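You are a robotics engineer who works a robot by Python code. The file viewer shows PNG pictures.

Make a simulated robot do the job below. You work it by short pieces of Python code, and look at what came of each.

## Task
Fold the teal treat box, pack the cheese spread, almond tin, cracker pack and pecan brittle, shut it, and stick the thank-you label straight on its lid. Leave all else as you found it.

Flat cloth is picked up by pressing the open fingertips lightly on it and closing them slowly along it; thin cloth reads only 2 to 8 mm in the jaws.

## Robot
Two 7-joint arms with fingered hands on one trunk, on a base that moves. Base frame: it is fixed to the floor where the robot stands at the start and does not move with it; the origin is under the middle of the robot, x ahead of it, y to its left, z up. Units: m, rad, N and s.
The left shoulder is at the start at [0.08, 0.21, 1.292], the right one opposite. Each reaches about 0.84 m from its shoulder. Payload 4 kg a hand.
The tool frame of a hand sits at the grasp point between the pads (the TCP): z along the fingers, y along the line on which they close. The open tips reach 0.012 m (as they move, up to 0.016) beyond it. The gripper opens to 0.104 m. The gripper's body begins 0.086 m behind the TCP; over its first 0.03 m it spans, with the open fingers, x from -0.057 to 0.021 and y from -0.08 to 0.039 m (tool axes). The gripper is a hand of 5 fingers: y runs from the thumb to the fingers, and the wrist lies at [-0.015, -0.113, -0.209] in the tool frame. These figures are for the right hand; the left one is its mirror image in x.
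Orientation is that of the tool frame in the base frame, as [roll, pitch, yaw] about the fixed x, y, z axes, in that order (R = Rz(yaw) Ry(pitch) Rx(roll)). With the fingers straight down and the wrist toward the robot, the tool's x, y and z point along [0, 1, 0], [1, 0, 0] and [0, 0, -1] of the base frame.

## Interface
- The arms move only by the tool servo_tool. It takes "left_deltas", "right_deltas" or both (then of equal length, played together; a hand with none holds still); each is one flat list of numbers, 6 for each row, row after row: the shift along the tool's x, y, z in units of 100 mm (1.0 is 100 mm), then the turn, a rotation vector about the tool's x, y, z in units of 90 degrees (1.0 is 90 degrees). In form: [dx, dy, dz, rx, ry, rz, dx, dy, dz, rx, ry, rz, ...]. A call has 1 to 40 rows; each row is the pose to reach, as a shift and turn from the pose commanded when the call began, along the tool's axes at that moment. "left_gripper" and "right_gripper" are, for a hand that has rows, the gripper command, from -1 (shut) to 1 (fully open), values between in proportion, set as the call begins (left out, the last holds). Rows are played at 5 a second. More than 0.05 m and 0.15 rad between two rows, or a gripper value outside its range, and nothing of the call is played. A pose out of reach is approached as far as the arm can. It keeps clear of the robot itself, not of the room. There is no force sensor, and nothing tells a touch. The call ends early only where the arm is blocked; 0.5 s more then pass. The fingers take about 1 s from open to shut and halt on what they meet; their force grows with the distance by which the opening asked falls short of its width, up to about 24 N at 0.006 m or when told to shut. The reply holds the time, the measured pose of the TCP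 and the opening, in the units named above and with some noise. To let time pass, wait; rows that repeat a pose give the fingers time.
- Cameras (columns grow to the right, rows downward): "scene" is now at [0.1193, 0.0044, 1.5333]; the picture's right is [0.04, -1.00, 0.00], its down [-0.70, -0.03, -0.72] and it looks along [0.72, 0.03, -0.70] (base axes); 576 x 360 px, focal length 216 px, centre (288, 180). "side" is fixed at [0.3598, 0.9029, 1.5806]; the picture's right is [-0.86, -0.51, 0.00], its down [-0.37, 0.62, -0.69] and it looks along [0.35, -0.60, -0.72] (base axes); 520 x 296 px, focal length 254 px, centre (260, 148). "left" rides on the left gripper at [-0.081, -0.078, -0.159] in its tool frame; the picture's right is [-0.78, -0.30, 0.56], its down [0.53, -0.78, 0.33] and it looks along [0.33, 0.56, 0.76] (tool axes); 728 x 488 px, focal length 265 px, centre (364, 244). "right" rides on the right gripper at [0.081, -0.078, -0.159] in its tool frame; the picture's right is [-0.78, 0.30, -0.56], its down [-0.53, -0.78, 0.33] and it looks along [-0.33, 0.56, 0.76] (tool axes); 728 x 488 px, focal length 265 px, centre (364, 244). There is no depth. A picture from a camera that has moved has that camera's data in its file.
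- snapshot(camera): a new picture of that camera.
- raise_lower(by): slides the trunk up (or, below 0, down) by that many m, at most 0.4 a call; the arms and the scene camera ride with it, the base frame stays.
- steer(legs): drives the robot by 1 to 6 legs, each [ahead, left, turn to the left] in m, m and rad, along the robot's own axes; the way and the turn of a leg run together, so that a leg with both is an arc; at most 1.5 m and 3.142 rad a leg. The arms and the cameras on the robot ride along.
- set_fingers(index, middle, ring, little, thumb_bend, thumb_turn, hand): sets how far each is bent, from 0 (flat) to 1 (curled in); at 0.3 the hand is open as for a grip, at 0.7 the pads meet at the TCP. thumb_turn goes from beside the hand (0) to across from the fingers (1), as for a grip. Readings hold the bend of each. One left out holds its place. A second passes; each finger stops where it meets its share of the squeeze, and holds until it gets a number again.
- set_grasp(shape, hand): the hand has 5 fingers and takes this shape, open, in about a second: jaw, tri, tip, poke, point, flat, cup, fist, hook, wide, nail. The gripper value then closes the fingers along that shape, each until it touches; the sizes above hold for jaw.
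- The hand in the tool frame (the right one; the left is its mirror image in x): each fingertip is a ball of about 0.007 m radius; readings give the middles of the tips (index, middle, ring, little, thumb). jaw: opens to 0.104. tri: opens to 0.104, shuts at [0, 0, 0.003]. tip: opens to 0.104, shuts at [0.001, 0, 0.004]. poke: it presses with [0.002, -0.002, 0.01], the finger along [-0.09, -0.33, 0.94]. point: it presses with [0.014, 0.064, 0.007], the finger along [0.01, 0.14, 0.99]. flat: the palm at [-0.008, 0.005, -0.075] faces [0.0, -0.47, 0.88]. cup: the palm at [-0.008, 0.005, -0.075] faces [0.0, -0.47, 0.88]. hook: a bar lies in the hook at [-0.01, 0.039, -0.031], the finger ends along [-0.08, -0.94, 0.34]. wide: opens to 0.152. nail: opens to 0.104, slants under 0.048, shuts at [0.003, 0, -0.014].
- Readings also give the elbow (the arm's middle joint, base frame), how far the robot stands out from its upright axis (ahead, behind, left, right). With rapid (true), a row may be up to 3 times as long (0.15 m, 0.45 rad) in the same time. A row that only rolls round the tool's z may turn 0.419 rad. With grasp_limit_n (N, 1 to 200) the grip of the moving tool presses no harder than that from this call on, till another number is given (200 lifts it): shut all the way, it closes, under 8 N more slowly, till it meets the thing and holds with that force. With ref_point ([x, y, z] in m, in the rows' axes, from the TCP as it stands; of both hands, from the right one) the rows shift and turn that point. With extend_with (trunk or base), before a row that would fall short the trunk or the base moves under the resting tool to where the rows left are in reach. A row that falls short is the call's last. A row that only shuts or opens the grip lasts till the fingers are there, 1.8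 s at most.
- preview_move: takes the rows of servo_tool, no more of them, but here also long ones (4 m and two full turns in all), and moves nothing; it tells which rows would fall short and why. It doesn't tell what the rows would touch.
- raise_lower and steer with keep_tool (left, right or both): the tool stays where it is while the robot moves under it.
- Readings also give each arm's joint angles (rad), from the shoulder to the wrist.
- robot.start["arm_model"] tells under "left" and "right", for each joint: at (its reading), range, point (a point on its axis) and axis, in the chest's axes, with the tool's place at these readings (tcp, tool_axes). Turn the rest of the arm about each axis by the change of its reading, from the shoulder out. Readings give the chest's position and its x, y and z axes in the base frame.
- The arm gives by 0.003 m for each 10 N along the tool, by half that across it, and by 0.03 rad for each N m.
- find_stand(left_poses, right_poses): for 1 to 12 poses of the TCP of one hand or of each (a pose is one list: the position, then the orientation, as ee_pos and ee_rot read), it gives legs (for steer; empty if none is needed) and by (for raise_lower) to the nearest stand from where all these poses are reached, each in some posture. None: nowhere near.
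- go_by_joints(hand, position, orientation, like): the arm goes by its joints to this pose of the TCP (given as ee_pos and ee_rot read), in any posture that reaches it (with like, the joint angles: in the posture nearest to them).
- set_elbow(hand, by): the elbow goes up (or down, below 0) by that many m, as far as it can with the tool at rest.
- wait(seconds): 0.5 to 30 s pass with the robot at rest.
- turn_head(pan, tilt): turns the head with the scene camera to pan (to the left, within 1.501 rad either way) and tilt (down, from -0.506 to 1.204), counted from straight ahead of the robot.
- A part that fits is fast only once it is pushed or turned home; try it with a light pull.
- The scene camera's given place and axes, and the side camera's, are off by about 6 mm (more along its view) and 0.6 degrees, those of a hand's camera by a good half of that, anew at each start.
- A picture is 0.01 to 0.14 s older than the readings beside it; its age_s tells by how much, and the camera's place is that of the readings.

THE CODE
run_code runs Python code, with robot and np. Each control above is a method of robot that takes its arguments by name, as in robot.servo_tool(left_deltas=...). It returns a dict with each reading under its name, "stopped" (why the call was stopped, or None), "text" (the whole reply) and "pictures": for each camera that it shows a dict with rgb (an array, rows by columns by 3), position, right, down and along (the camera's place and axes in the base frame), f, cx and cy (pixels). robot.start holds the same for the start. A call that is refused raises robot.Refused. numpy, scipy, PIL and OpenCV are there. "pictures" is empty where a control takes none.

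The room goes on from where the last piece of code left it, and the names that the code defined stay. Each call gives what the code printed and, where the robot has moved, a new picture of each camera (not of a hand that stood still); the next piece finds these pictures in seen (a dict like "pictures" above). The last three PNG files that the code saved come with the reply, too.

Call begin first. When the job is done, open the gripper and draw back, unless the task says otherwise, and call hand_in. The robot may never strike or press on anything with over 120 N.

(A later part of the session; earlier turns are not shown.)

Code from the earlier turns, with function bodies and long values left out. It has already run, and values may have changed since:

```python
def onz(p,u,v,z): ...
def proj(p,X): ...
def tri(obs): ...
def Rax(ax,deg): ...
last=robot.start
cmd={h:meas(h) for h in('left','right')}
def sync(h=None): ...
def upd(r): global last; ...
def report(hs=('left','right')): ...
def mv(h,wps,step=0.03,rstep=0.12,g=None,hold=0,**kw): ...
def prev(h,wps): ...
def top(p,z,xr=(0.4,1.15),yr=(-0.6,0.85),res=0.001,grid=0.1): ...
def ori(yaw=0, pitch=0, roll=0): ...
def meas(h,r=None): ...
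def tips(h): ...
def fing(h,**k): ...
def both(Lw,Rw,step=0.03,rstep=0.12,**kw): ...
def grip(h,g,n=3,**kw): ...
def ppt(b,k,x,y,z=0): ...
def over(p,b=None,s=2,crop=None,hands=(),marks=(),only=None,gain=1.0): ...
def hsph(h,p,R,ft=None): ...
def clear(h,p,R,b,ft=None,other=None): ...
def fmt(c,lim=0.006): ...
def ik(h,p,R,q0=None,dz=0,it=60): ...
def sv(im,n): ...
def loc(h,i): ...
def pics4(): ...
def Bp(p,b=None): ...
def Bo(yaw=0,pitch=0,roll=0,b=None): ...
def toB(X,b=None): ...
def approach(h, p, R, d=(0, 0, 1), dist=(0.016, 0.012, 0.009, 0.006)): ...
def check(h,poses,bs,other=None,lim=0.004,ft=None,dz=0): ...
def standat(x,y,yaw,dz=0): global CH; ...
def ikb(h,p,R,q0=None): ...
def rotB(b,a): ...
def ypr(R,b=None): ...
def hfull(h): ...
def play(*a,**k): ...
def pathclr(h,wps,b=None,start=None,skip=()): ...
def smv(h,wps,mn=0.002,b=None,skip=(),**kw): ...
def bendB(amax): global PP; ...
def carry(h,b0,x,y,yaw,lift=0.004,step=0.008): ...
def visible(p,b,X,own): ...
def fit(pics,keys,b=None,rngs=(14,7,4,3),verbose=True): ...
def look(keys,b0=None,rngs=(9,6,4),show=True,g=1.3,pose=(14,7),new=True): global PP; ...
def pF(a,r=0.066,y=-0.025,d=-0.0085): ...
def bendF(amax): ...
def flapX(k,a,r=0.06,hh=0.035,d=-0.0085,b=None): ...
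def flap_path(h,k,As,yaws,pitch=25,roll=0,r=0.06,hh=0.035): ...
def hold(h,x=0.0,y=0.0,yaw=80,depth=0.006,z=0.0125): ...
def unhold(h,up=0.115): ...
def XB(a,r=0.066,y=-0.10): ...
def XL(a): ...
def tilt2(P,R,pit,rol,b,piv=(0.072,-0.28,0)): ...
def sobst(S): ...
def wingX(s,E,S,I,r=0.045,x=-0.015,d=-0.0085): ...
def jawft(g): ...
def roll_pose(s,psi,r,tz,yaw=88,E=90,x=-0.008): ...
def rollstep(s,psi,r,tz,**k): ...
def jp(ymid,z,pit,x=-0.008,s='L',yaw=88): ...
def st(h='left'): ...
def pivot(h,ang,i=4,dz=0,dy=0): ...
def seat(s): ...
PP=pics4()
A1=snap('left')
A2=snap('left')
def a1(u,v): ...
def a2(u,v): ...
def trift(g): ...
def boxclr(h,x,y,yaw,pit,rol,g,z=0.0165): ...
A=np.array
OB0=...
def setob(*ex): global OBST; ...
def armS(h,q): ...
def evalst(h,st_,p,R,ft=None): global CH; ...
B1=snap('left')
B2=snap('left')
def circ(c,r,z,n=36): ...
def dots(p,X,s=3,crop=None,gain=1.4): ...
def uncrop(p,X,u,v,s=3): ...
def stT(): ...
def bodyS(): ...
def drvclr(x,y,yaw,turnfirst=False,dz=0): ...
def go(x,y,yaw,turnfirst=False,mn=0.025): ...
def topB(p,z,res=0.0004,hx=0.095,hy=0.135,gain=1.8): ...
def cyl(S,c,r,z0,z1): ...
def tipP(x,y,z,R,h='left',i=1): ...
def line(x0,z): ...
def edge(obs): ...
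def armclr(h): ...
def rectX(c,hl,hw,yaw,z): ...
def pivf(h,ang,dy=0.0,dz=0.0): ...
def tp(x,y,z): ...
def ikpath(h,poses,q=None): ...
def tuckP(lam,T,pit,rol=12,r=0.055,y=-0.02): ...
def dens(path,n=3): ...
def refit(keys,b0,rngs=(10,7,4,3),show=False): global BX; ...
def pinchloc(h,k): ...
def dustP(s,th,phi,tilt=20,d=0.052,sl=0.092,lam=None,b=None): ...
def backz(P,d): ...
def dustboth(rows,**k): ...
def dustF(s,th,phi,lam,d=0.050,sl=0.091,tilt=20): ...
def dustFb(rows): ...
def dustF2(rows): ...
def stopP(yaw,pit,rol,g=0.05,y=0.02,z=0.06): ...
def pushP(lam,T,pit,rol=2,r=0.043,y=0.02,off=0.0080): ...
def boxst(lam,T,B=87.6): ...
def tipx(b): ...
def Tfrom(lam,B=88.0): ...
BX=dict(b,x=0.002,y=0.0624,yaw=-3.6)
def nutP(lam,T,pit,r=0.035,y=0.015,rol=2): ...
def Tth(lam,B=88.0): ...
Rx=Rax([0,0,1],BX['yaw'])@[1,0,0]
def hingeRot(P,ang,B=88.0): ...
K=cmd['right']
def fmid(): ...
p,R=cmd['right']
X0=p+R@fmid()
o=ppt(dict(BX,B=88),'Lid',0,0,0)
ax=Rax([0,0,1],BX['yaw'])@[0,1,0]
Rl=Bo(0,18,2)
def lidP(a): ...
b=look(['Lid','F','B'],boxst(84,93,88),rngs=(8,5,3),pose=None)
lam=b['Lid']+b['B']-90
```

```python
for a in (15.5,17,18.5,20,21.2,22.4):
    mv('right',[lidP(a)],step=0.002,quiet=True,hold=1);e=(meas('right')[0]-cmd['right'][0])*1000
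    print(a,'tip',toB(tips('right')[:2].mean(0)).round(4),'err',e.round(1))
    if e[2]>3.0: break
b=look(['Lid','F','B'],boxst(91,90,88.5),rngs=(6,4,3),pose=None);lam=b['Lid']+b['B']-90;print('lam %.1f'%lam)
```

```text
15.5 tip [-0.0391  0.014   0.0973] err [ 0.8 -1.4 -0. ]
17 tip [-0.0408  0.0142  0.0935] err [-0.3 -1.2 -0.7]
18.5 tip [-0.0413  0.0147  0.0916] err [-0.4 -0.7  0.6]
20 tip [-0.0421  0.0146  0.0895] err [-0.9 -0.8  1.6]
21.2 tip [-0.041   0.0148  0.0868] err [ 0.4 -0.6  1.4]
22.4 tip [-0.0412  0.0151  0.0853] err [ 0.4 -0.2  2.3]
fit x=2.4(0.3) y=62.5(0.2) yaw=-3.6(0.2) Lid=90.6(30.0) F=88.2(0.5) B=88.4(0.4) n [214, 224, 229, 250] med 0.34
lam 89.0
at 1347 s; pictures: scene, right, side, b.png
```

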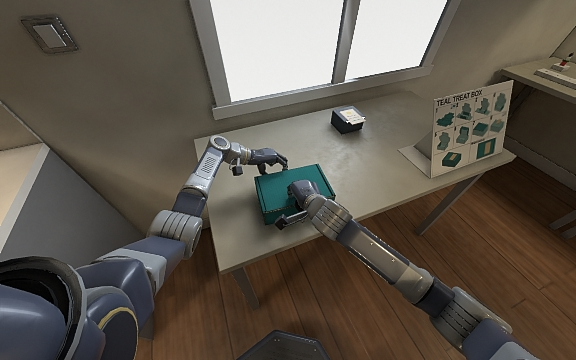

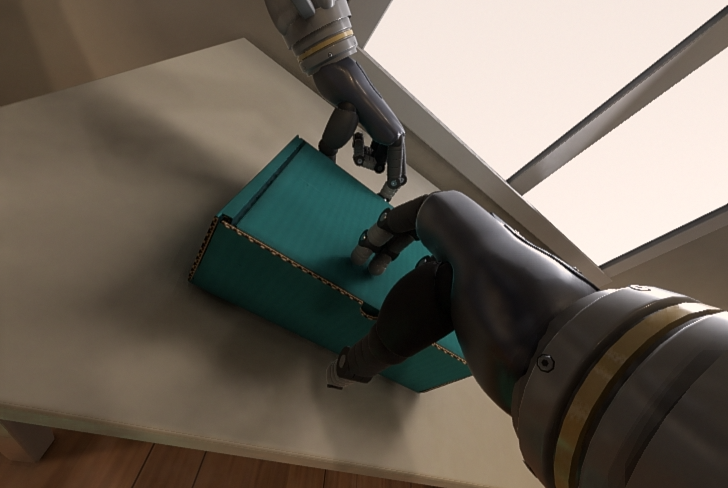

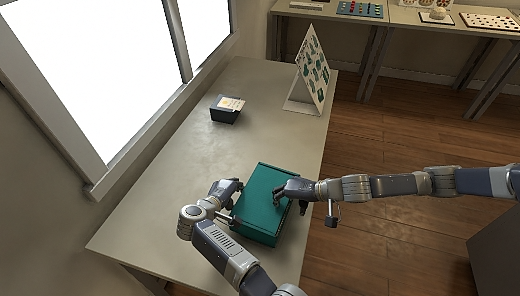

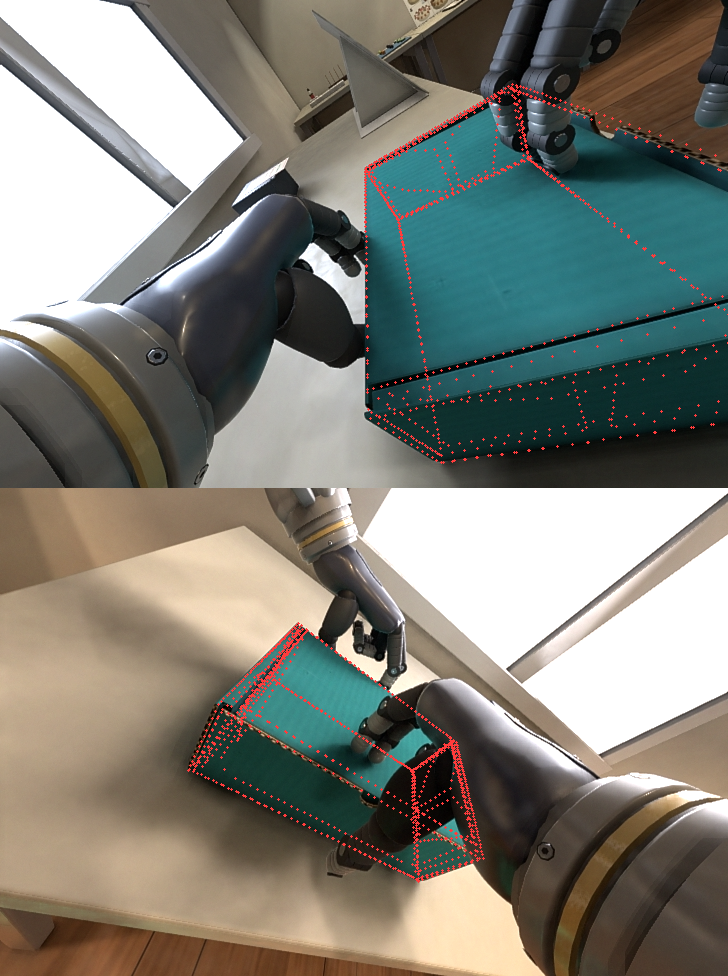

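```python
mv('right',[lidP(23.3)],step=0.002,quiet=True,hold=1);print(toB(tips('right')[:2].mean(0)).round(4),((meas('right')[0]-cmd['right'][0])*1000).round(1))
upd(robot.wait(seconds=12))
p,R=cmd['left'];mv('left',[(p+0.02*Rx,R),(p+0.03*Rx+[0,0.03,0.06],R)],step=0.008,quiet=True)
mv('left',[(Bp((-0.02,0.27,0.13)),Bo(-70,35,0))],step=0.02,quiet=True) if pathclr('left',[(Bp((-0.02,0.27,0.13)),Bo(-70,35,0))],boxst(90,90))[0]>0.01 else print('left stays')
for a in (21.5,20,18.5,17,15,12,8):
    mv('right',[lidP(a)],step=0.002,quiet=True,hold=1);print(a,toB(tips('right')[:2].mean(0)).round(4),((meas('right')[0]-cmd['right'][0])*1000).round(1))
p,R=cmd['right'];mv('right',[(p+[-0.02,-0.03,0.05],R)],step=0.015,quiet=True,hold=1)
b=look(['Lid','F','B'],boxst(88,90,88.5),rngs=(6,4,3),pose=None,show=False);lam=b['Lid']+b['B']-90;print('lam %.1f'%lam)
sv(np.vstack([over(PP[0],None,2,crop=(300,60,728,400),gain=1.8),over(PP[1],None,2,crop=(60,120,488,460),gain=1.8)]),'b.png')
```

```text
[-0.0413  0.0153  0.084 ] [ 0.3 -0.1  2.8]
21.5 [-0.0414  0.0154  0.0843] [ 0.1  0.  -0.5]
20 [-0.0422  0.0153  0.0872] [-0.3 -0.1 -0.3]
18.5 [-0.0411  0.0144  0.091 ] [-0.2 -1.   0. ]
17 [-0.0401  0.0143  0.0937] [ 0.4 -1.2 -0.4]
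15 [-0.039   0.015   0.0993] [ 1.  -0.5  1. ]
12 [-0.0404  0.0143  0.1043] [-1.6 -1.  -0.2]
8 [-0.036   0.0136  0.1125] [ 0.7 -1.9 -0.2]
fit x=4.1(0.3) y=62.4(0.3) yaw=-3.4(0.2) Lid=88.3(0.9) F=88.3(0.4) B=89.6(0.5) n [513, 324, 266, 391] med 0.4
lam 87.9
at 1374 s; pictures: scene, right, left, side, b.png
```

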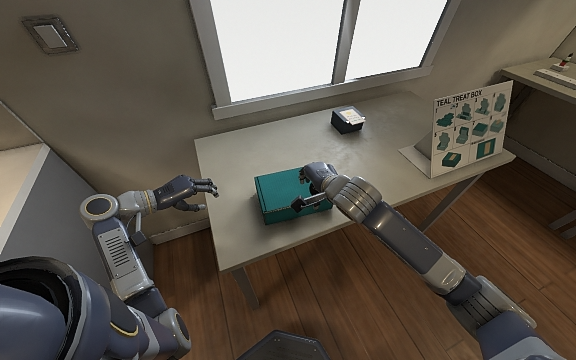

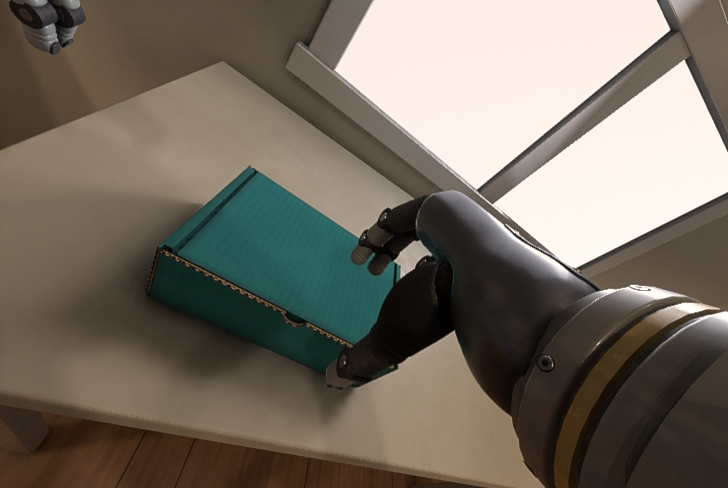

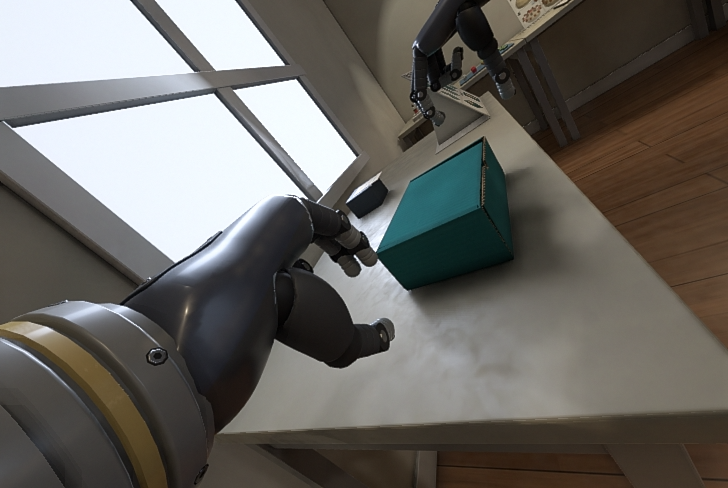

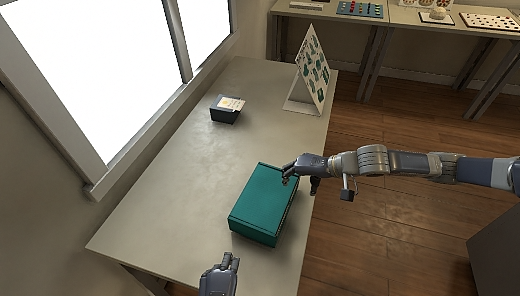

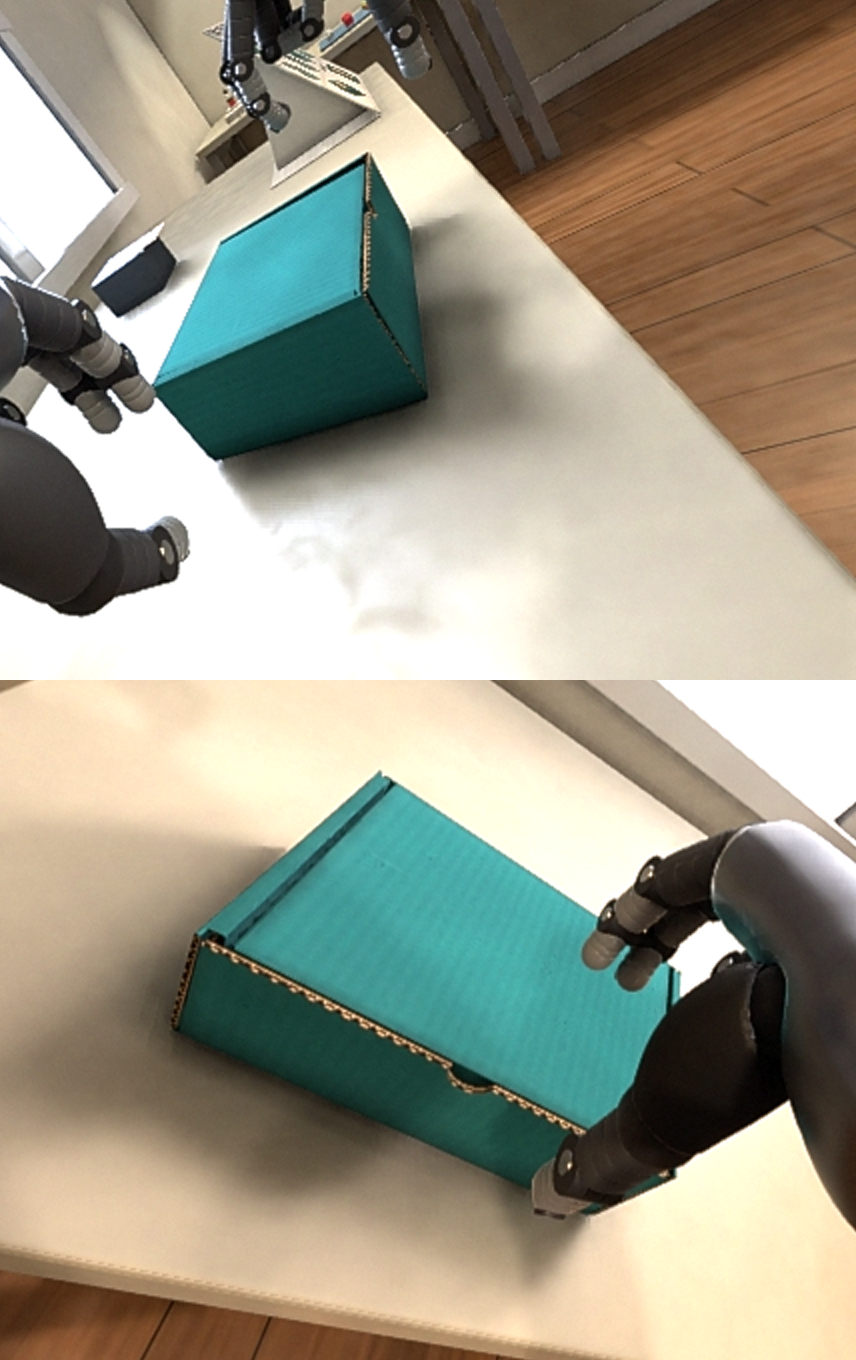

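```python
BX=dict(BX,x=0.004,y=0.0624,yaw=-3.5,B=89.6,F=88.3,Lid=91,T=90,DL=95,DR=89)
pics4()
print(type(PP), len(PP))
import inspect
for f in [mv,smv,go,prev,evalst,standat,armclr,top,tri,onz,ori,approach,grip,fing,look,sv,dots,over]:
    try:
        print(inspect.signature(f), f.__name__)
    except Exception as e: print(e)
print(report())
print(stT())
```

```text
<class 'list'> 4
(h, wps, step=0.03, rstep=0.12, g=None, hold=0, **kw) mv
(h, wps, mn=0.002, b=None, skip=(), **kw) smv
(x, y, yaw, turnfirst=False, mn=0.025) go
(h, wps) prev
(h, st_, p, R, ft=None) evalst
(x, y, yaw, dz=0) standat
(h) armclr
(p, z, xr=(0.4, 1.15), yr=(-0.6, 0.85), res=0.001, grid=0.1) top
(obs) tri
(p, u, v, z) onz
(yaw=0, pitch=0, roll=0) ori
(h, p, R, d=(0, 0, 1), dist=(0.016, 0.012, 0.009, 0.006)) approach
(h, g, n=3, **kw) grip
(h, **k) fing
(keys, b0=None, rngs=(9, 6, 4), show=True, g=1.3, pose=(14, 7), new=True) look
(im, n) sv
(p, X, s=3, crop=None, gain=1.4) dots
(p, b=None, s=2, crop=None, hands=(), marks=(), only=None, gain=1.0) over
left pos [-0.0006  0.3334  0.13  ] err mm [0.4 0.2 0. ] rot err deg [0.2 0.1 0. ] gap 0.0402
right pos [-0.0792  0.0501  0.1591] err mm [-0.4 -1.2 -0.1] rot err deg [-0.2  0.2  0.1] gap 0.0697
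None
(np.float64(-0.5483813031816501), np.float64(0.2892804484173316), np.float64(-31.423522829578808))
at 1374 s; pictures: none, as the robot has not moved
```

```python
from PIL import Image
sv(Image.fromarray(PP[2]['rgb']).resize((1152,720),Image.LANCZOS),'a.png')
sv(Image.fromarray(PP[3]['rgb']).resize((1040,592),Image.LANCZOS),'b.png')
for n in ['A1','A2','B1','B1r','B2','C1','C2']:
    p=globals()[n]
    print(n,type(p), p['rgb'].shape if isinstance(p,dict) else None, np.round(p['position'],3) if isinstance(p,dict) else None)
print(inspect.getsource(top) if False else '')
print(OB0)
```

```text
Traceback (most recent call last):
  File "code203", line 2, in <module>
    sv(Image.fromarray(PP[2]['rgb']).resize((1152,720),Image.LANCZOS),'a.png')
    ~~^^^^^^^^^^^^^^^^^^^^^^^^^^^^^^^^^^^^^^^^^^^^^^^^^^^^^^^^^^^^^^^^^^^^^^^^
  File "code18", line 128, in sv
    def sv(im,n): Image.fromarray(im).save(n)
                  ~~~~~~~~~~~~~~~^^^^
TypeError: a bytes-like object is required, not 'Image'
at 1374 s; pictures: none, as the robot has not moved
```

```python
import cv2
def up(im,s): return cv2.resize(im,None,fx=s,fy=s,interpolation=cv2.INTER_CUBIC)
sv(up(PP[2]['rgb'],2),'a.png')
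sv(up(PP[3]['rgb'],2),'b.png')
for n in ['A1','A2','B1','B1r','B2','C1','C2']:
    p=globals()[n]
    print(n,type(p), p['rgb'].shape if isinstance(p,dict) else None, np.round(p['position'],3) if isinstance(p,dict) else None)
print(OB0)
```

```text
A1 <class 'dict'> (488, 728, 3) [ 0.04  -0.284  0.484]
A2 <class 'dict'> (488, 728, 3) [ 0.131 -0.386  0.413]
B1 <class 'dict'> (488, 728, 3) [ 0.137 -0.498  0.394]
B1r <class 'dict'> (488, 728, 3) [-0.084 -0.685  0.542]
B2 <class 'dict'> (488, 728, 3) [ 0.215 -0.524  0.234]
C1 <class 'dict'> (488, 728, 3) [ 0.145 -0.836  0.32 ]
C2 <class 'dict'> (488, 728, 3) [ 0.145 -0.834  0.229]
[(array([0.585, 0.   , 0.415]), array([0.11, 2.  , 0.34]), 2.2), (array([0.61, 0.  , 0.  ]), array([0.11, 2.  , 0.34]), 2.2), (array([ 0.015, -0.695,  0.003]), array([0.105, 0.212, 0.003]), 2.2), (array([ 0.   , -0.695,  0.045]), array([0.085, 0.212, 0.045]), 2.2), (array([ 0.02 , -0.695,  0.135]), array([0.055, 0.212, 0.045]), 2.2), (array([ 0.045, -0.695,  0.228]), array([0.032, 0.212, 0.047]), 2.2), (array([ 0.335, -0.355,  0.04 ]), array([0.078, 0.063, 0.042]), 2.2)]
at 1374 s; pictures: a.png, b.png
```

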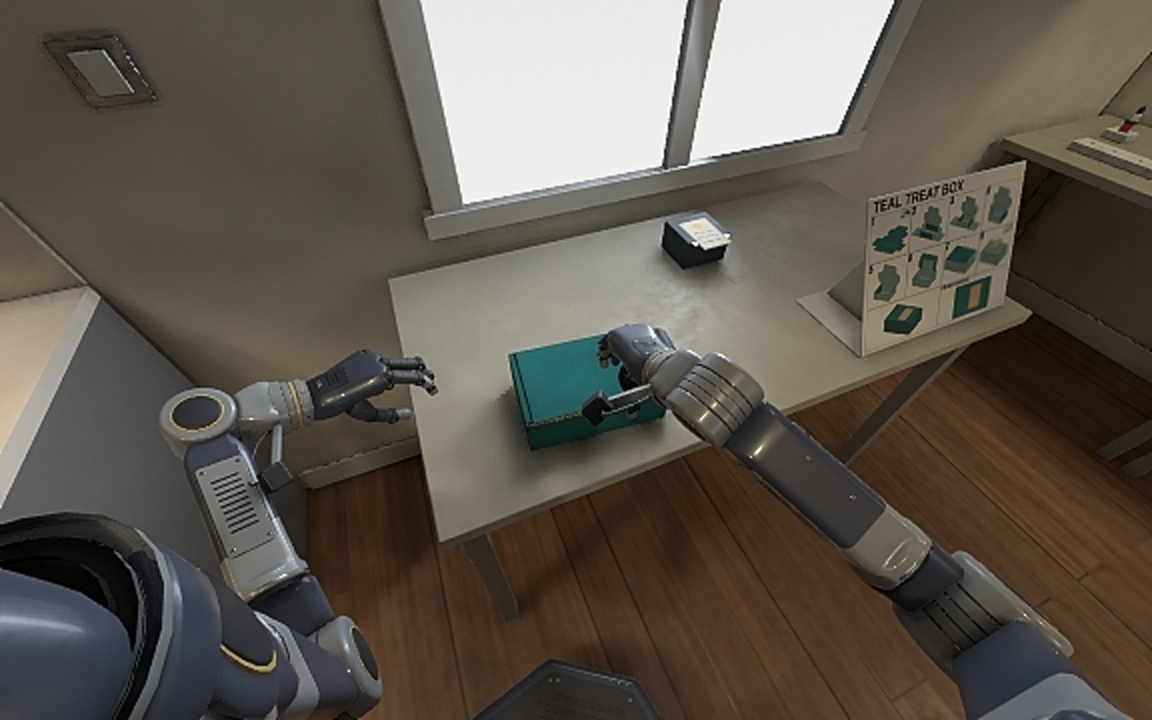

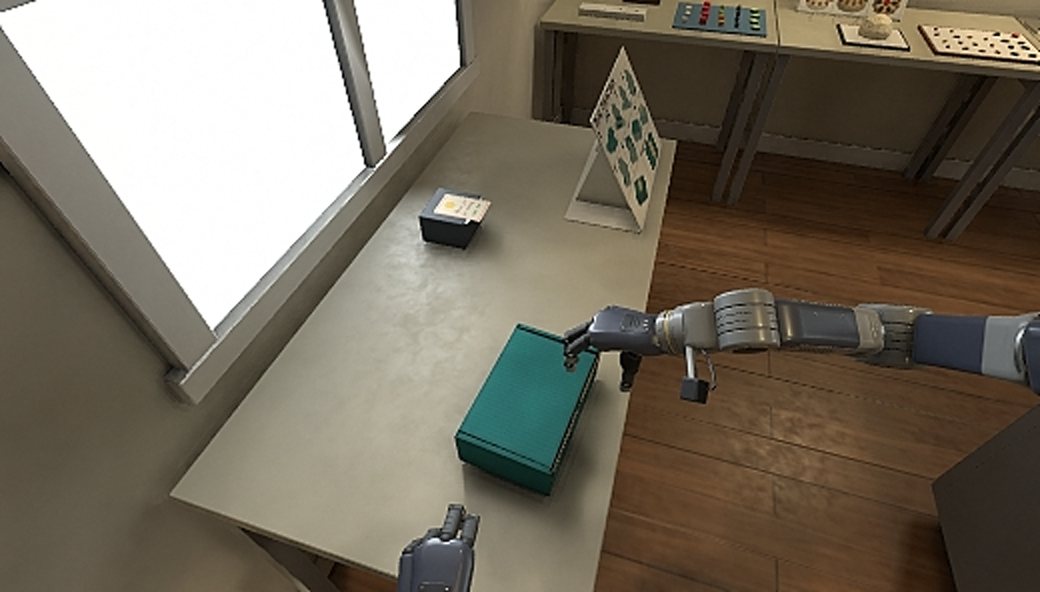

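```python
def cropat(p,X,hw=90,s=5,gain=1.2):
    uv=np.ravel(proj(p,A([X])))[:2]
    u,v=int(uv[0]),int(uv[1])
    im=p['rgb']
    pad=cv2.copyMakeBorder(im,hw,hw,hw,hw,cv2.BORDER_CONSTANT)
    u=int(np.clip(u,0,im.shape[1]));v=int(np.clip(v,0,im.shape[0]))
    c=pad[v:v+2*hw,u:u+2*hw]
    return np.clip(up(c,s).astype(float)*gain,0,255).astype(np.uint8),(u-hw,v-hw)
ims=[]
for n in ['A1','A2','B1','B2']:
    c,o=cropat(globals()[n],[0.32,-0.355,0.06],hw=90,s=4); ims.append(c); print(n,o)
sv(np.vstack([np.hstack(ims[:2]),np.hstack(ims[2:])]),'a.png')
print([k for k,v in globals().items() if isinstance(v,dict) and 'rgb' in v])
```

```text
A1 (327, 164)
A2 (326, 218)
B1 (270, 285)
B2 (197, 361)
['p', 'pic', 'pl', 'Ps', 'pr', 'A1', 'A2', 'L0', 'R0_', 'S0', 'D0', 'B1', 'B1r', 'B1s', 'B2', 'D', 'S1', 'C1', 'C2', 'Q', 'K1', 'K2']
at 1374 s; pictures: a.png
```

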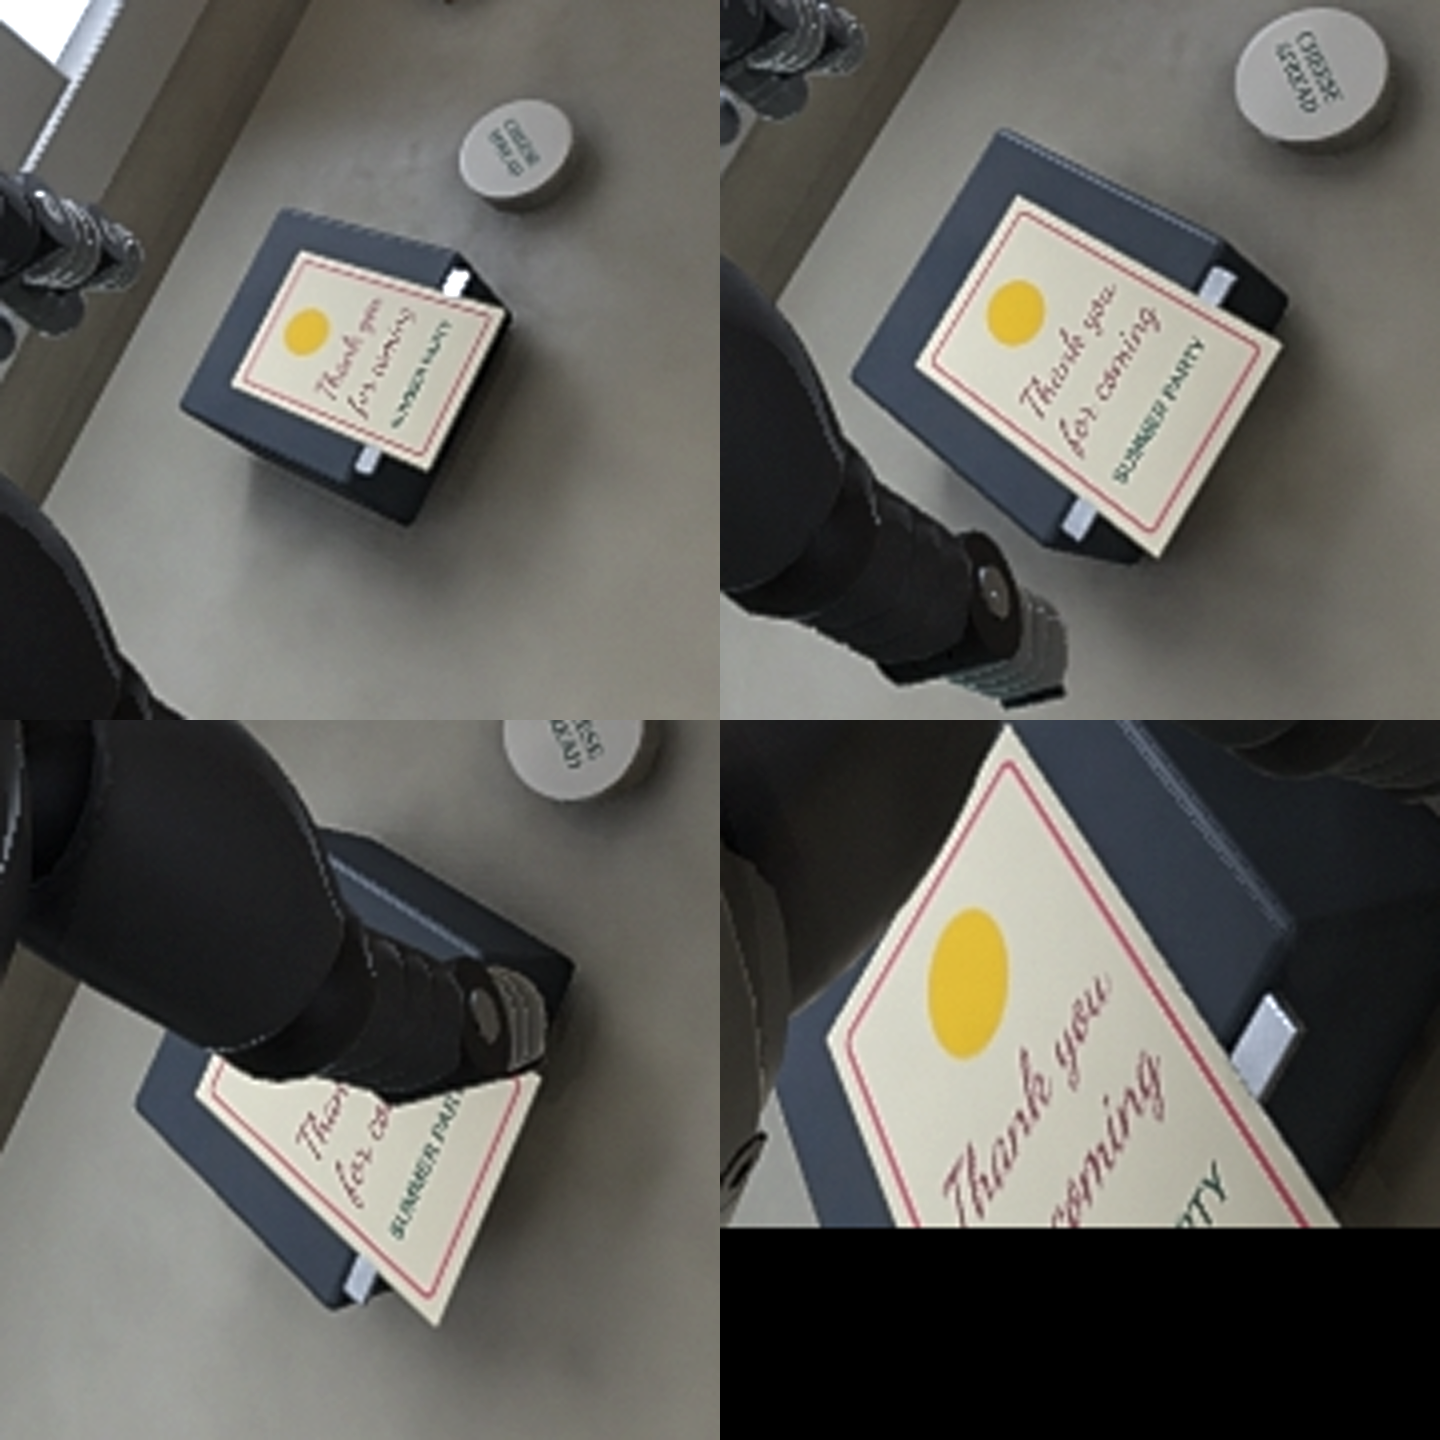

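```python
def uc(o,x,y,s=4): return (o[0]+(x+0.5)/s-0.5,o[1]+(y+0.5)/s-0.5)
oA1,oA2,oB1,oB2=(327,164),(326,218),(270,285),(197,361)
obs={'FL':[(A1,*uc(oA1,232,385)),(A2,*uc(oA2,196,366)),(B1,*uc(oB1,195,375)),(B2,*uc(oB2,107,323))],
'FR':[(A1,*uc(oA1,300,251)),(A2,*uc(oA2,300,195)),(B2,*uc(oB2,287,4))],
'NR':[(A1,*uc(oA1,505,308)),(A2,*uc(oA2,563,345)),(B1,*uc(oB1,543,356))],
'NL':[(A1,*uc(oA1,426,470)),(A2,*uc(oA2,440,557)),(B1,*uc(oB1,438,607))],
'barR_near':[(A1,*uc(oA1,470,272)),(A2,*uc(oA2,514,276)),(B2,*uc(oB2,585,309))],
'barR_far':[(A1,*uc(oA1,453,267)),(A2,*uc(oA2,494,265)),(B2,*uc(oB2,550,275))],
'barL_near':[(A1,*uc(oA1,369,474)),(A2,*uc(oA2,358,540)),(B1,*uc(oB1,360,583))],
'dFR':[(A1,*uc(oA1,283,208)),(A2,*uc(oA2,281,128))],
'dFL':[(A1,*uc(oA1,181,408)),(A2,*uc(oA2,132,378)),(B1,*uc(oB1,136,385))],
'dNRtop':[(A1,*uc(oA1,457,251)),(A2,*uc(oA2,501,237)),(B2,*uc(oB2,570,205))],
'dNRbot':[(A1,*uc(oA1,514,318)),(A2,*uc(oA2,568,297)),(B1,*uc(oB1,575,245))],
'dNLbot':[(A1,*uc(oA1,408,525)),(A2,*uc(oA2,418,562))],
}
for k,o in obs.items():
    print(k,tri(o))
ims=[]
for n in ['K1','K2']:
    ims.append(globals()[n]['rgb'])
    print(np.round(globals()[n]['position'],3))
sv(np.vstack([up(i,1.5) for i in ims]),'a.png')
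```

```text
FL (array([ 0.3697, -0.3177,  0.0764]), [array([0.2, 0.2]), array([-0.1, -0.4]), array([0.4, 0.7]), array([-0.6, -1. ])])
FR (array([ 0.3728, -0.3938,  0.0761]), [array([0.5, 0.1]), array([-0.5, -0.2]), array([-0.2, -0.1])])
NR (array([ 0.2595, -0.3991,  0.075 ]), [array([0.5, 0.5]), array([-0.2, -1.2]), array([-0.5,  0.5])])
NL (array([ 0.2563, -0.3222,  0.0748]), [array([0.7, 0.2]), array([-0.6, -0.5]), array([-0.3,  0.1])])
barR_near (array([ 0.2837, -0.4098,  0.074 ]), [array([0.2, 0.5]), array([ 0.6, -0.5]), array([-1.6, -0.5])])
barR_far (array([ 0.2911, -0.4092,  0.0758]), [array([0.5, 0.5]), array([ 0.3, -0.5]), array([-1.7, -0.6])])
barL_near (array([ 0.2809, -0.3094,  0.0741]), [array([0. , 0.2]), array([-0.1, -0.6]), array([0.2, 0.4])])
dFR (array([ 0.3983, -0.4128,  0.0755]), [array([0.1, 0. ]), array([-0.2, -0. ])])
dFL (array([ 0.3961, -0.2959,  0.0719]), [array([-0.1,  0. ]), array([-0.2, -0.4]), array([0.3, 0.3])])
dNRtop (array([ 0.2952, -0.4182,  0.0735]), [array([0.3, 0.2]), array([ 0.1, -0.1]), array([-1. , -0.5])])
dNRbot (array([ 0.2948, -0.4174, -0.0005]), [array([-0.1, -0. ]), array([0.2, 0. ]), array([ 0., -0.])])
dNLbot (array([ 0.2889, -0.301 ,  0.0033]), [array([0.8, 0. ]), array([-1. , -0.2])])
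[ 0.292 -0.66   0.304]
[-0.041 -0.276  0.231]
at 1374 s; pictures: a.png
```

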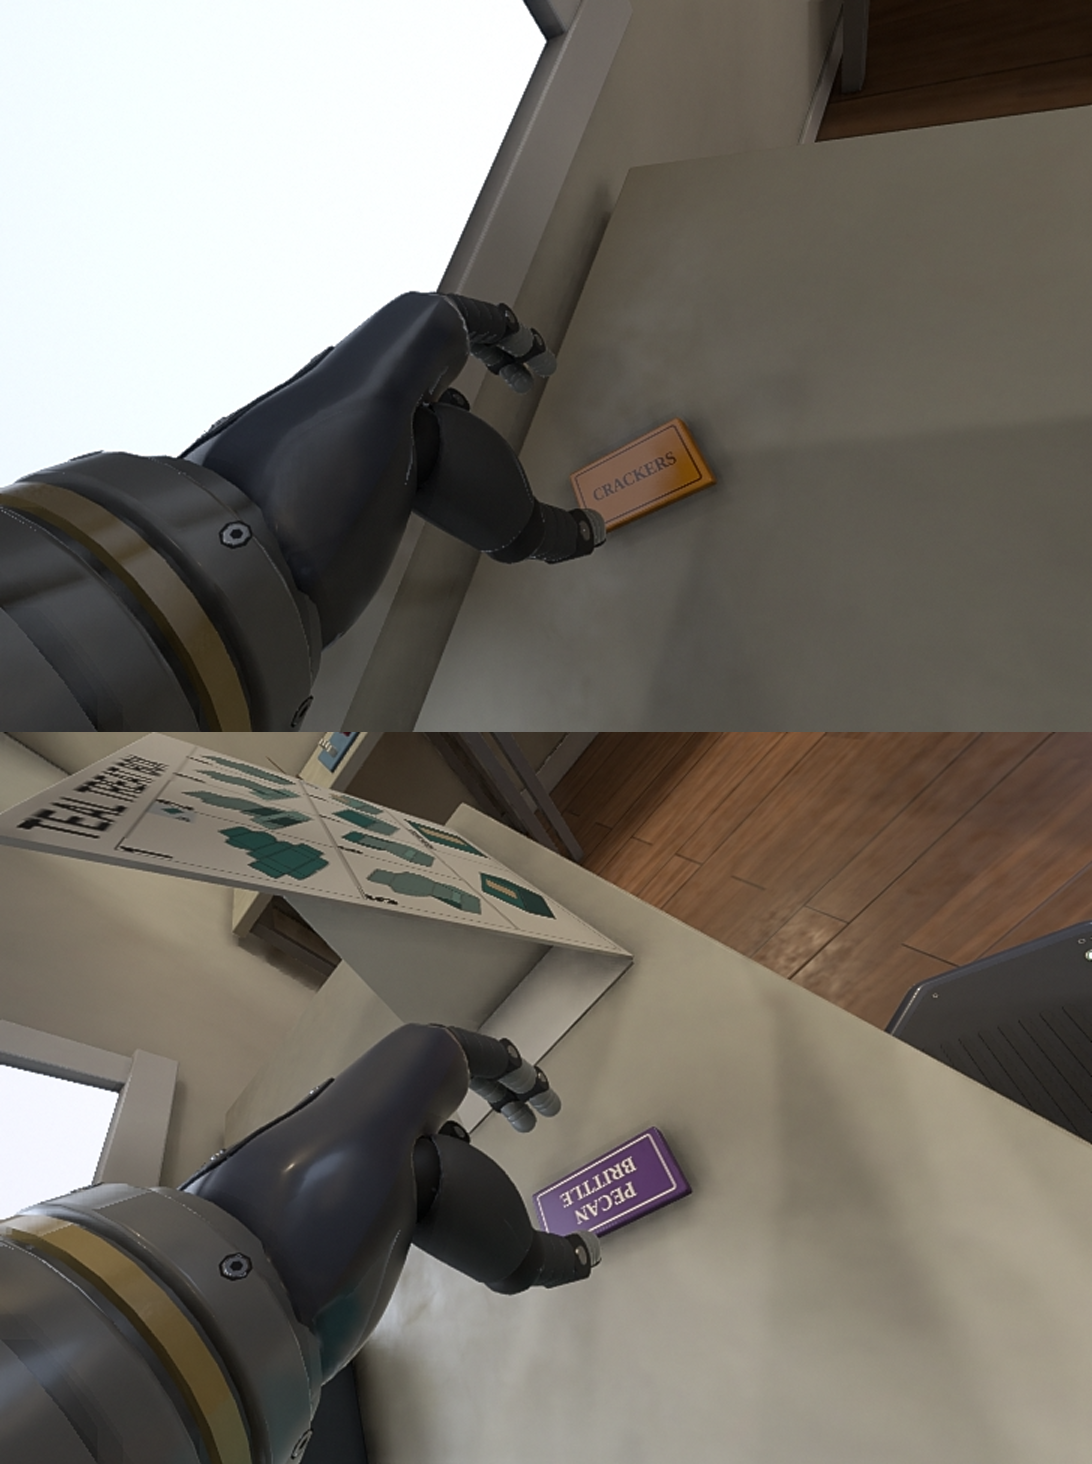

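```python
LAB0=A([[0.3697,-0.3177,0.0760],[0.3728,-0.3938,0.0760],[0.2595,-0.3991,0.0755],[0.2563,-0.3222,0.0755]])
print(cmd['left'][0],ypr(cmd['left'][1]),cmd['right'][0],ypr(cmd['right'][1]))
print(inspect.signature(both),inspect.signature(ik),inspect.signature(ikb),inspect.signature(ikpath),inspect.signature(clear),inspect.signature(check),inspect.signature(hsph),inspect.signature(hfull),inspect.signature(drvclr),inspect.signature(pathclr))
print(last.keys())
for k in last:
    if k not in('text','pictures'): print(k,last[k])
```

```text
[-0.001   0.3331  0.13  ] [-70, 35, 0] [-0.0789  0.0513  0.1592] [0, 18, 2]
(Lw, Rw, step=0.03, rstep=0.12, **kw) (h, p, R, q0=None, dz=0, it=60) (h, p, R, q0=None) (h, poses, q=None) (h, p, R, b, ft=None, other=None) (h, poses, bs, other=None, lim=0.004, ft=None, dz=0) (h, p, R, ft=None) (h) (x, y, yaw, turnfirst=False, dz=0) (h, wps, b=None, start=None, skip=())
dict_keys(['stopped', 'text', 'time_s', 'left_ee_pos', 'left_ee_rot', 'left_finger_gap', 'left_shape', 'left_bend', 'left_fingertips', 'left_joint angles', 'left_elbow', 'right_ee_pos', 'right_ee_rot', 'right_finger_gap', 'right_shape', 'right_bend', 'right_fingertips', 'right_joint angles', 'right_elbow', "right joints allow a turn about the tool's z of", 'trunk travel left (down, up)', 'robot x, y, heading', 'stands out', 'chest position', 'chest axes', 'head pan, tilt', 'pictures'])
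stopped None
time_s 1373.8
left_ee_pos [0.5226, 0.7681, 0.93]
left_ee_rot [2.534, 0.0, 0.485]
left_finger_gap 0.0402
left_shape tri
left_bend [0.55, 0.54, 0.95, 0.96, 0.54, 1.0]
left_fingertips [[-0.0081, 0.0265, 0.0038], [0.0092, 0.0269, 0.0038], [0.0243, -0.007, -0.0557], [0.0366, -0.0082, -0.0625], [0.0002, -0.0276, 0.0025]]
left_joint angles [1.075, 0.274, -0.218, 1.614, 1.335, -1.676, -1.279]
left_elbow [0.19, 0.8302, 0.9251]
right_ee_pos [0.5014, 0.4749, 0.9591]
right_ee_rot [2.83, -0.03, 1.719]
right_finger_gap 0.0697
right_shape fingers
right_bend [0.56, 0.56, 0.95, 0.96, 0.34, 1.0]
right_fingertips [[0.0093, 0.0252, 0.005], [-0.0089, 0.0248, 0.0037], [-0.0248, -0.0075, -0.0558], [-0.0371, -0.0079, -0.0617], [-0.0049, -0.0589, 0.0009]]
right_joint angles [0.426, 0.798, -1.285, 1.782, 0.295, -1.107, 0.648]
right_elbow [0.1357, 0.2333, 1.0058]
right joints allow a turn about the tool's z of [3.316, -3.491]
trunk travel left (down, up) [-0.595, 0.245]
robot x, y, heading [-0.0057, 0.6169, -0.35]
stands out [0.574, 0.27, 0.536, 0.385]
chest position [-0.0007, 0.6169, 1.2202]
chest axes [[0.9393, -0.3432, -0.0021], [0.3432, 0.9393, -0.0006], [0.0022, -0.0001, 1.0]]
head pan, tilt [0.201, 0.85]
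at 1374 s; pictures: none, as the robot has not moved
```

```python
yawL=np.degrees(np.arctan2(*( (LAB0[0]+LAB0[1]-LAB0[2]-LAB0[3])[[1,0]])))
print('label yaw',yawL)
Pn=(LAB0[2]+LAB0[3])/2; print(Pn)
pk=Pn+A([0.010,0,0])
for stx,sty,syaw,dz in [(-0.45,-0.17,0,-0.07),(-0.42,-0.17,0,-0.07),(-0.42,-0.10,0,-0.07),(-0.42,-0.05,-10,-0.07),(-0.40,-0.1,0,0),(-0.45,-0.1,0,-0.12),(-0.42,0.0,-15,-0.07)]:
    for pit in (50,58):
        try:
            print((stx,sty,syaw,dz),pit,evalst('right',(stx,sty,syaw,dz),pk,ori(yawL,pit,0),trift(0.02)))
        except Exception as e:
            print('err',e)
CH=None
for j in robot.start['arm_model']['right']['joints'] if 'joints' in robot.start['arm_model']['right'] else []: print(j)
print(robot.start['arm_model']['right'])
```

```text
label yaw 2.4752945112659024
[ 0.2579 -0.3607  0.0755]
(-0.45, -0.17, 0, -0.07) hand -0.008 e0.000 m0.97 d0.51 elb[-0.26 -0.41  0.14] clr0.042 | e0.000 m0.97 d0.51 elb[-0.26 -0.41  0.14] clr0.042 | e0.000 m0.97 d0.51 elb[-0.26 -0.4   0.14] clr0.043
(-0.45, -0.17, 0, -0.07) 50 None
(-0.45, -0.17, 0, -0.07) hand -0.011 e0.000 m0.87 d0.52 elb[-0.26 -0.41  0.14] clr0.038 | e0.000 m0.87 d0.52 elb[-0.25 -0.45  0.15] clr0.025 | e0.000 m0.87 d0.52 elb[-0.26 -0.44  0.15] clr0.030
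(-0.45, -0.17, 0, -0.07) 58 None
(-0.42, -0.17, 0, -0.07) hand -0.008 e0.000 m1.11 d0.48 elb[-0.26 -0.4   0.13] clr0.043 | e0.000 m1.11 d0.48 elb[-0.26 -0.4   0.13] clr0.043 | e0.000 m1.11 d0.48 elb[-0.26 -0.4   0.13] clr0.043
(-0.42, -0.17, 0, -0.07) 50 None
(-0.42, -0.17, 0, -0.07) hand -0.011 e0.000 m1.01 d0.50 elb[-0.27 -0.41  0.13] clr0.038 | e0.000 m1.01 d0.50 elb[-0.26 -0.45  0.14] clr0.023 | e0.000 m1.01 d0.50 elb[-0.26 -0.44  0.14] clr0.029
(-0.42, -0.17, 0, -0.07) 58 None
(-0.42, -0.1, 0, -0.07) hand -0.008 e0.000 m1.08 d0.49 elb[-0.26 -0.32  0.13] clr0.044 | e0.000 m1.00 d0.49 elb[-0.26 -0.44  0.16] clr0.032 | e0.000 m1.05 d0.49 elb[-0.26 -0.42  0.15] clr0.038
(-0.42, -0.1, 0, -0.07) 50 None
(-0.42, -0.1, 0, -0.07) hand -0.011 e0.000 m0.98 d0.51 elb[-0.25 -0.45  0.17] clr0.029 | e0.000 m0.79 d0.51 elb[-0.24 -0.26  0.15] clr0.038 | e0.000 m0.98 d0.51 elb[-0.25 -0.45  0.17] clr0.029
(-0.42, -0.1, 0, -0.07) 58 None
(-0.42, -0.05, -10, -0.07) hand -0.008 e0.000 m0.85 d0.53 elb[-0.25 -0.28  0.15] clr0.044 | e0.000 m0.85 d0.53 elb[-0.25 -0.28  0.15] clr0.044 | e0.000 m0.85 d0.53 elb[-0.25 -0.43  0.21] clr0.033
(-0.42, -0.05, -10, -0.07) 50 None
(-0.42, -0.05, -10, -0.07) hand -0.011 e0.000 m0.73 d0.54 elb[-0.24 -0.43  0.2 ] clr0.036 | e0.000 m0.73 d0.54 elb[-0.22 -0.24  0.17] clr0.038 | e0.000 m0.73 d0.54 elb[-0.24 -0.43  0.21] clr0.035
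(-0.42, -0.05, -10, -0.07) 58 None
(-0.4, -0.1, 0, 0) hand -0.008 e0.000 m0.78 d0.52 elb[-0.23 -0.27  0.21] clr0.044 | e0.000 m0.78 d0.52 elb[-0.23 -0.27  0.21] clr0.044 | e0.000 m0.89 d0.52 elb[-0.24 -0.44  0.24] clr0.030
(-0.4, -0.1, 0, 0) 50 None
(-0.4, -0.1, 0, 0) hand -0.011 e0.000 m0.74 d0.54 elb[-0.23 -0.43  0.23] clr0.035 | e0.000 m0.53 d0.54 elb[-0.2  -0.25  0.22] clr0.038 | e0.000 m0.74 d0.54 elb[-0.22 -0.44  0.24] clr0.030
(-0.4, -0.1, 0, 0) 58 None
(-0.45, -0.1, 0, -0.12) hand -0.008 e0.000 m1.10 d0.48 elb[-0.26 -0.36  0.1 ] clr0.044 | e0.000 m1.10 d0.48 elb[-0.26 -0.39  0.1 ] clr0.044 | e0.000 m1.10 d0.48 elb[-0.26 -0.4   0.11] clr0.043
(-0.45, -0.1, 0, -0.12) 50 None
(-0.45, -0.1, 0, -0.12) hand -0.011 e0.000 m1.02 d0.50 elb[-0.26 -0.45  0.13] clr0.022 | e0.000 m1.02 d0.50 elb[-0.26 -0.45  0.13] clr0.022 | e0.000 m1.02 d0.50 elb[-0.26 -0.44  0.13] clr0.024
(-0.45, -0.1, 0, -0.12) 58 None
(-0.42, 0.0, -15, -0.07) hand -0.008 e0.000 m0.64 d0.55 elb[-0.23 -0.25  0.18] clr0.044 | e0.000 m0.64 d0.55 elb[-0.23 -0.26  0.18] clr0.044 | e0.000 m0.64 d0.55 elb[-0.23 -0.26  0.18] clr0.044
(-0.42, 0.0, -15, -0.07) 50 None
(-0.42, 0.0, -15, -0.07) hand -0.011 e0.000 m0.50 d0.57 elb[-0.21 -0.24  0.19] clr0.038 | e0.000 m0.50 d0.57 elb[-0.21 -0.24  0.19] clr0.038 | e0.000 m0.50 d0.57 elb[-0.21 -0.24  0.19] clr0.038
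(-0.42, 0.0, -15, -0.07) 58 None
{'at': [-0.33964, 0.33214, 0.1761, 1.90834, -0.14957, -1.59157, 0.10123], 'range': [[-1.8675, 1.8675], [-1.15192, 2.16421], [-2.56563, 2.56563], [0.03491, 2.56563], [-2.86234, 2.86234], [-2.00713, 2.00713], [-3.00197, 3.00197]], 'point': [[0.0772, -0.2104, 0.0702], [0.0774, -0.2104, 0.0002], [0.1052, -0.2006, -0.0848], [0.1514, -0.1806, -0.2897], [0.2143, -0.174, -0.2147], [0.3734, -0.1534, -0.0887], [0.4157, -0.1534, -0.1445]], 'axis': [[0.002, 0.0003, -1.0], [0.3332, -0.9429, 0.0004], [0.3093, 0.1089, -0.9447], [0.1721, -0.9834, -0.057], [0.7801, 0.1007, 0.6175], [0.0805, -0.9949, 0.0605], [0.6042, 0.0004, -0.7968]], 'slides': [False, False, False, False, False, False, False], 'tcp': [0.4875, -0.1383, -0.2976], 'tool_axes': [[0.0001, 1.0, 0.0006], [1.0, -0.0001, 0.003], [0.003, 0.0006, -1.0]]}
at 1374 s; pictures: none, as the robot has not moved
```

```python
OB0[6]=(A([0.3445,-0.357,0.037]),A([0.054,0.061,0.038]),2.4)
try: setob()
except Exception as e: print(e)
Lw=[(cmd['left'][0]+A([0,0,0.10]),cmd['left'][1])]
Rw=[(cmd['right'][0]+A([0,0,0.05]),cmd['right'][1]),(cmd['right'][0]+A([0.03,-0.05,0.09]),ori(-15,30,0))]
print(prev('left',Lw)); print(prev('right',Rw))
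r=mv('right',Rw); r=mv('left',Lw)
report()
print(drvclr(-0.42,-0.10,0))
```

```text
every row is in reach
left fingertips at the last pose, as now bent (base frame): [[0.527, 0.741, 1.043], [0.542, 0.749, 1.043], [0.528, 0.812, 1.072], [0.536, 0.821, 1.077], [0.513, 0.786, 1.012]]
None
every row is in reach
right fingertips at the last pose, as now bent (base frame): [[0.565, 0.44, 1.059], [0.564, 0.422, 1.059], [0.506, 0.41, 1.094], [0.501, 0.398, 1.099], [0.49, 0.431, 1.019]]
None
right pos [-0.0483  0.0015  0.2487] err mm [ 0.6  0.2 -0.5] rot err deg [-0.1  0.1 -0.3] gap 0.0697
left pos [-0.0002  0.3331  0.2307] err mm [ 0.8 -0.1  0.7] rot err deg [0.2 0.1 0. ] gap 0.0402
left pos [-0.0002  0.3331  0.2307] err mm [ 0.8 -0.1  0.7] rot err deg [0.2 0.1 0. ] gap 0.0402
right pos [-0.0478  0.0018  0.2484] err mm [ 1.   0.5 -0.8] rot err deg [-0.1  0.2 -0. ] gap 0.0697
(0.034, (array([ -0.42,  -0.1 , -31.42]), array([-0.14,  0.1 ,  0.14,  0.06])))
at 1377 s; pictures: scene, right, left, side
```

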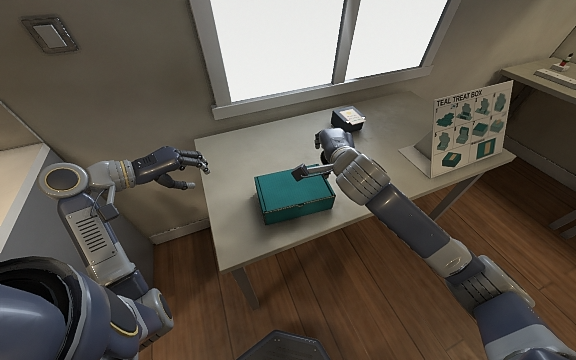

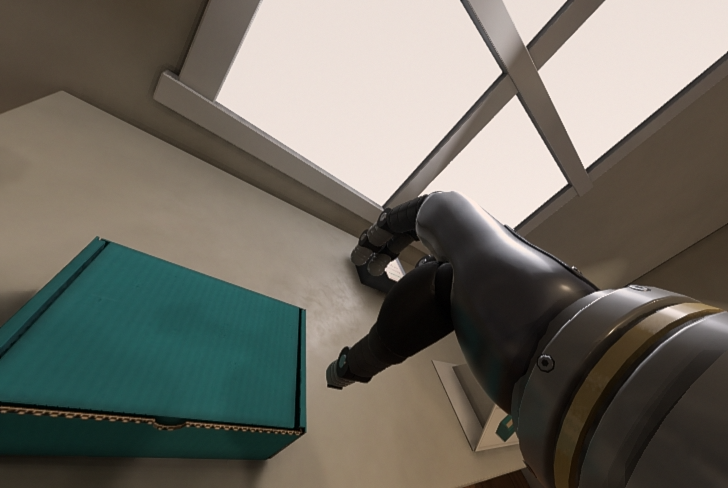

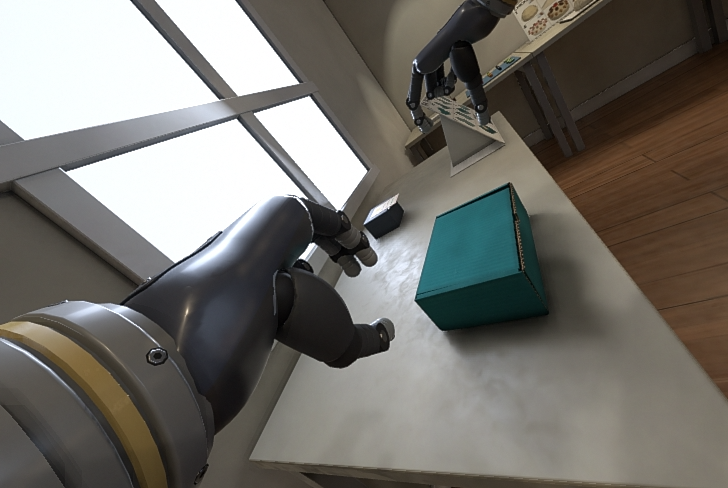

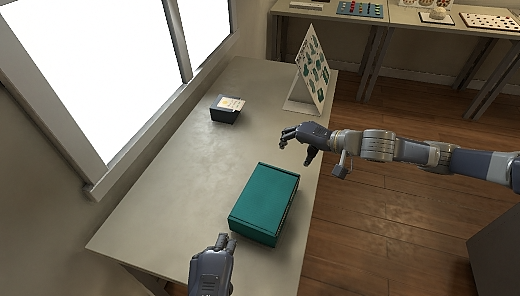

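```python
r=robot.raise_lower(by=0.06); upd(r); sync()
print(r['stopped'])
print(drvclr(-0.44,-0.10,0), drvclr(-0.44,-0.10,0,True))
report()
```

```text
None
(0.065, (array([ -0.44,  -0.1 , -31.42]), array([ 0.06, -0.39,  0.31,  0.04]))) (0.108, (array([-0.44, -0.1 ,  0.  ]), array([-0.14, -0.41,  0.29,  0.06])))
left pos [0.0017 0.3336 0.2887] err mm [0. 0. 0.] rot err deg [0. 0. 0.] gap 0.0402
right pos [-0.0483  0.001   0.3083] err mm [0. 0. 0.] rot err deg [0. 0. 0.] gap 0.0697
at 1378 s; pictures: scene, right, left, side
```

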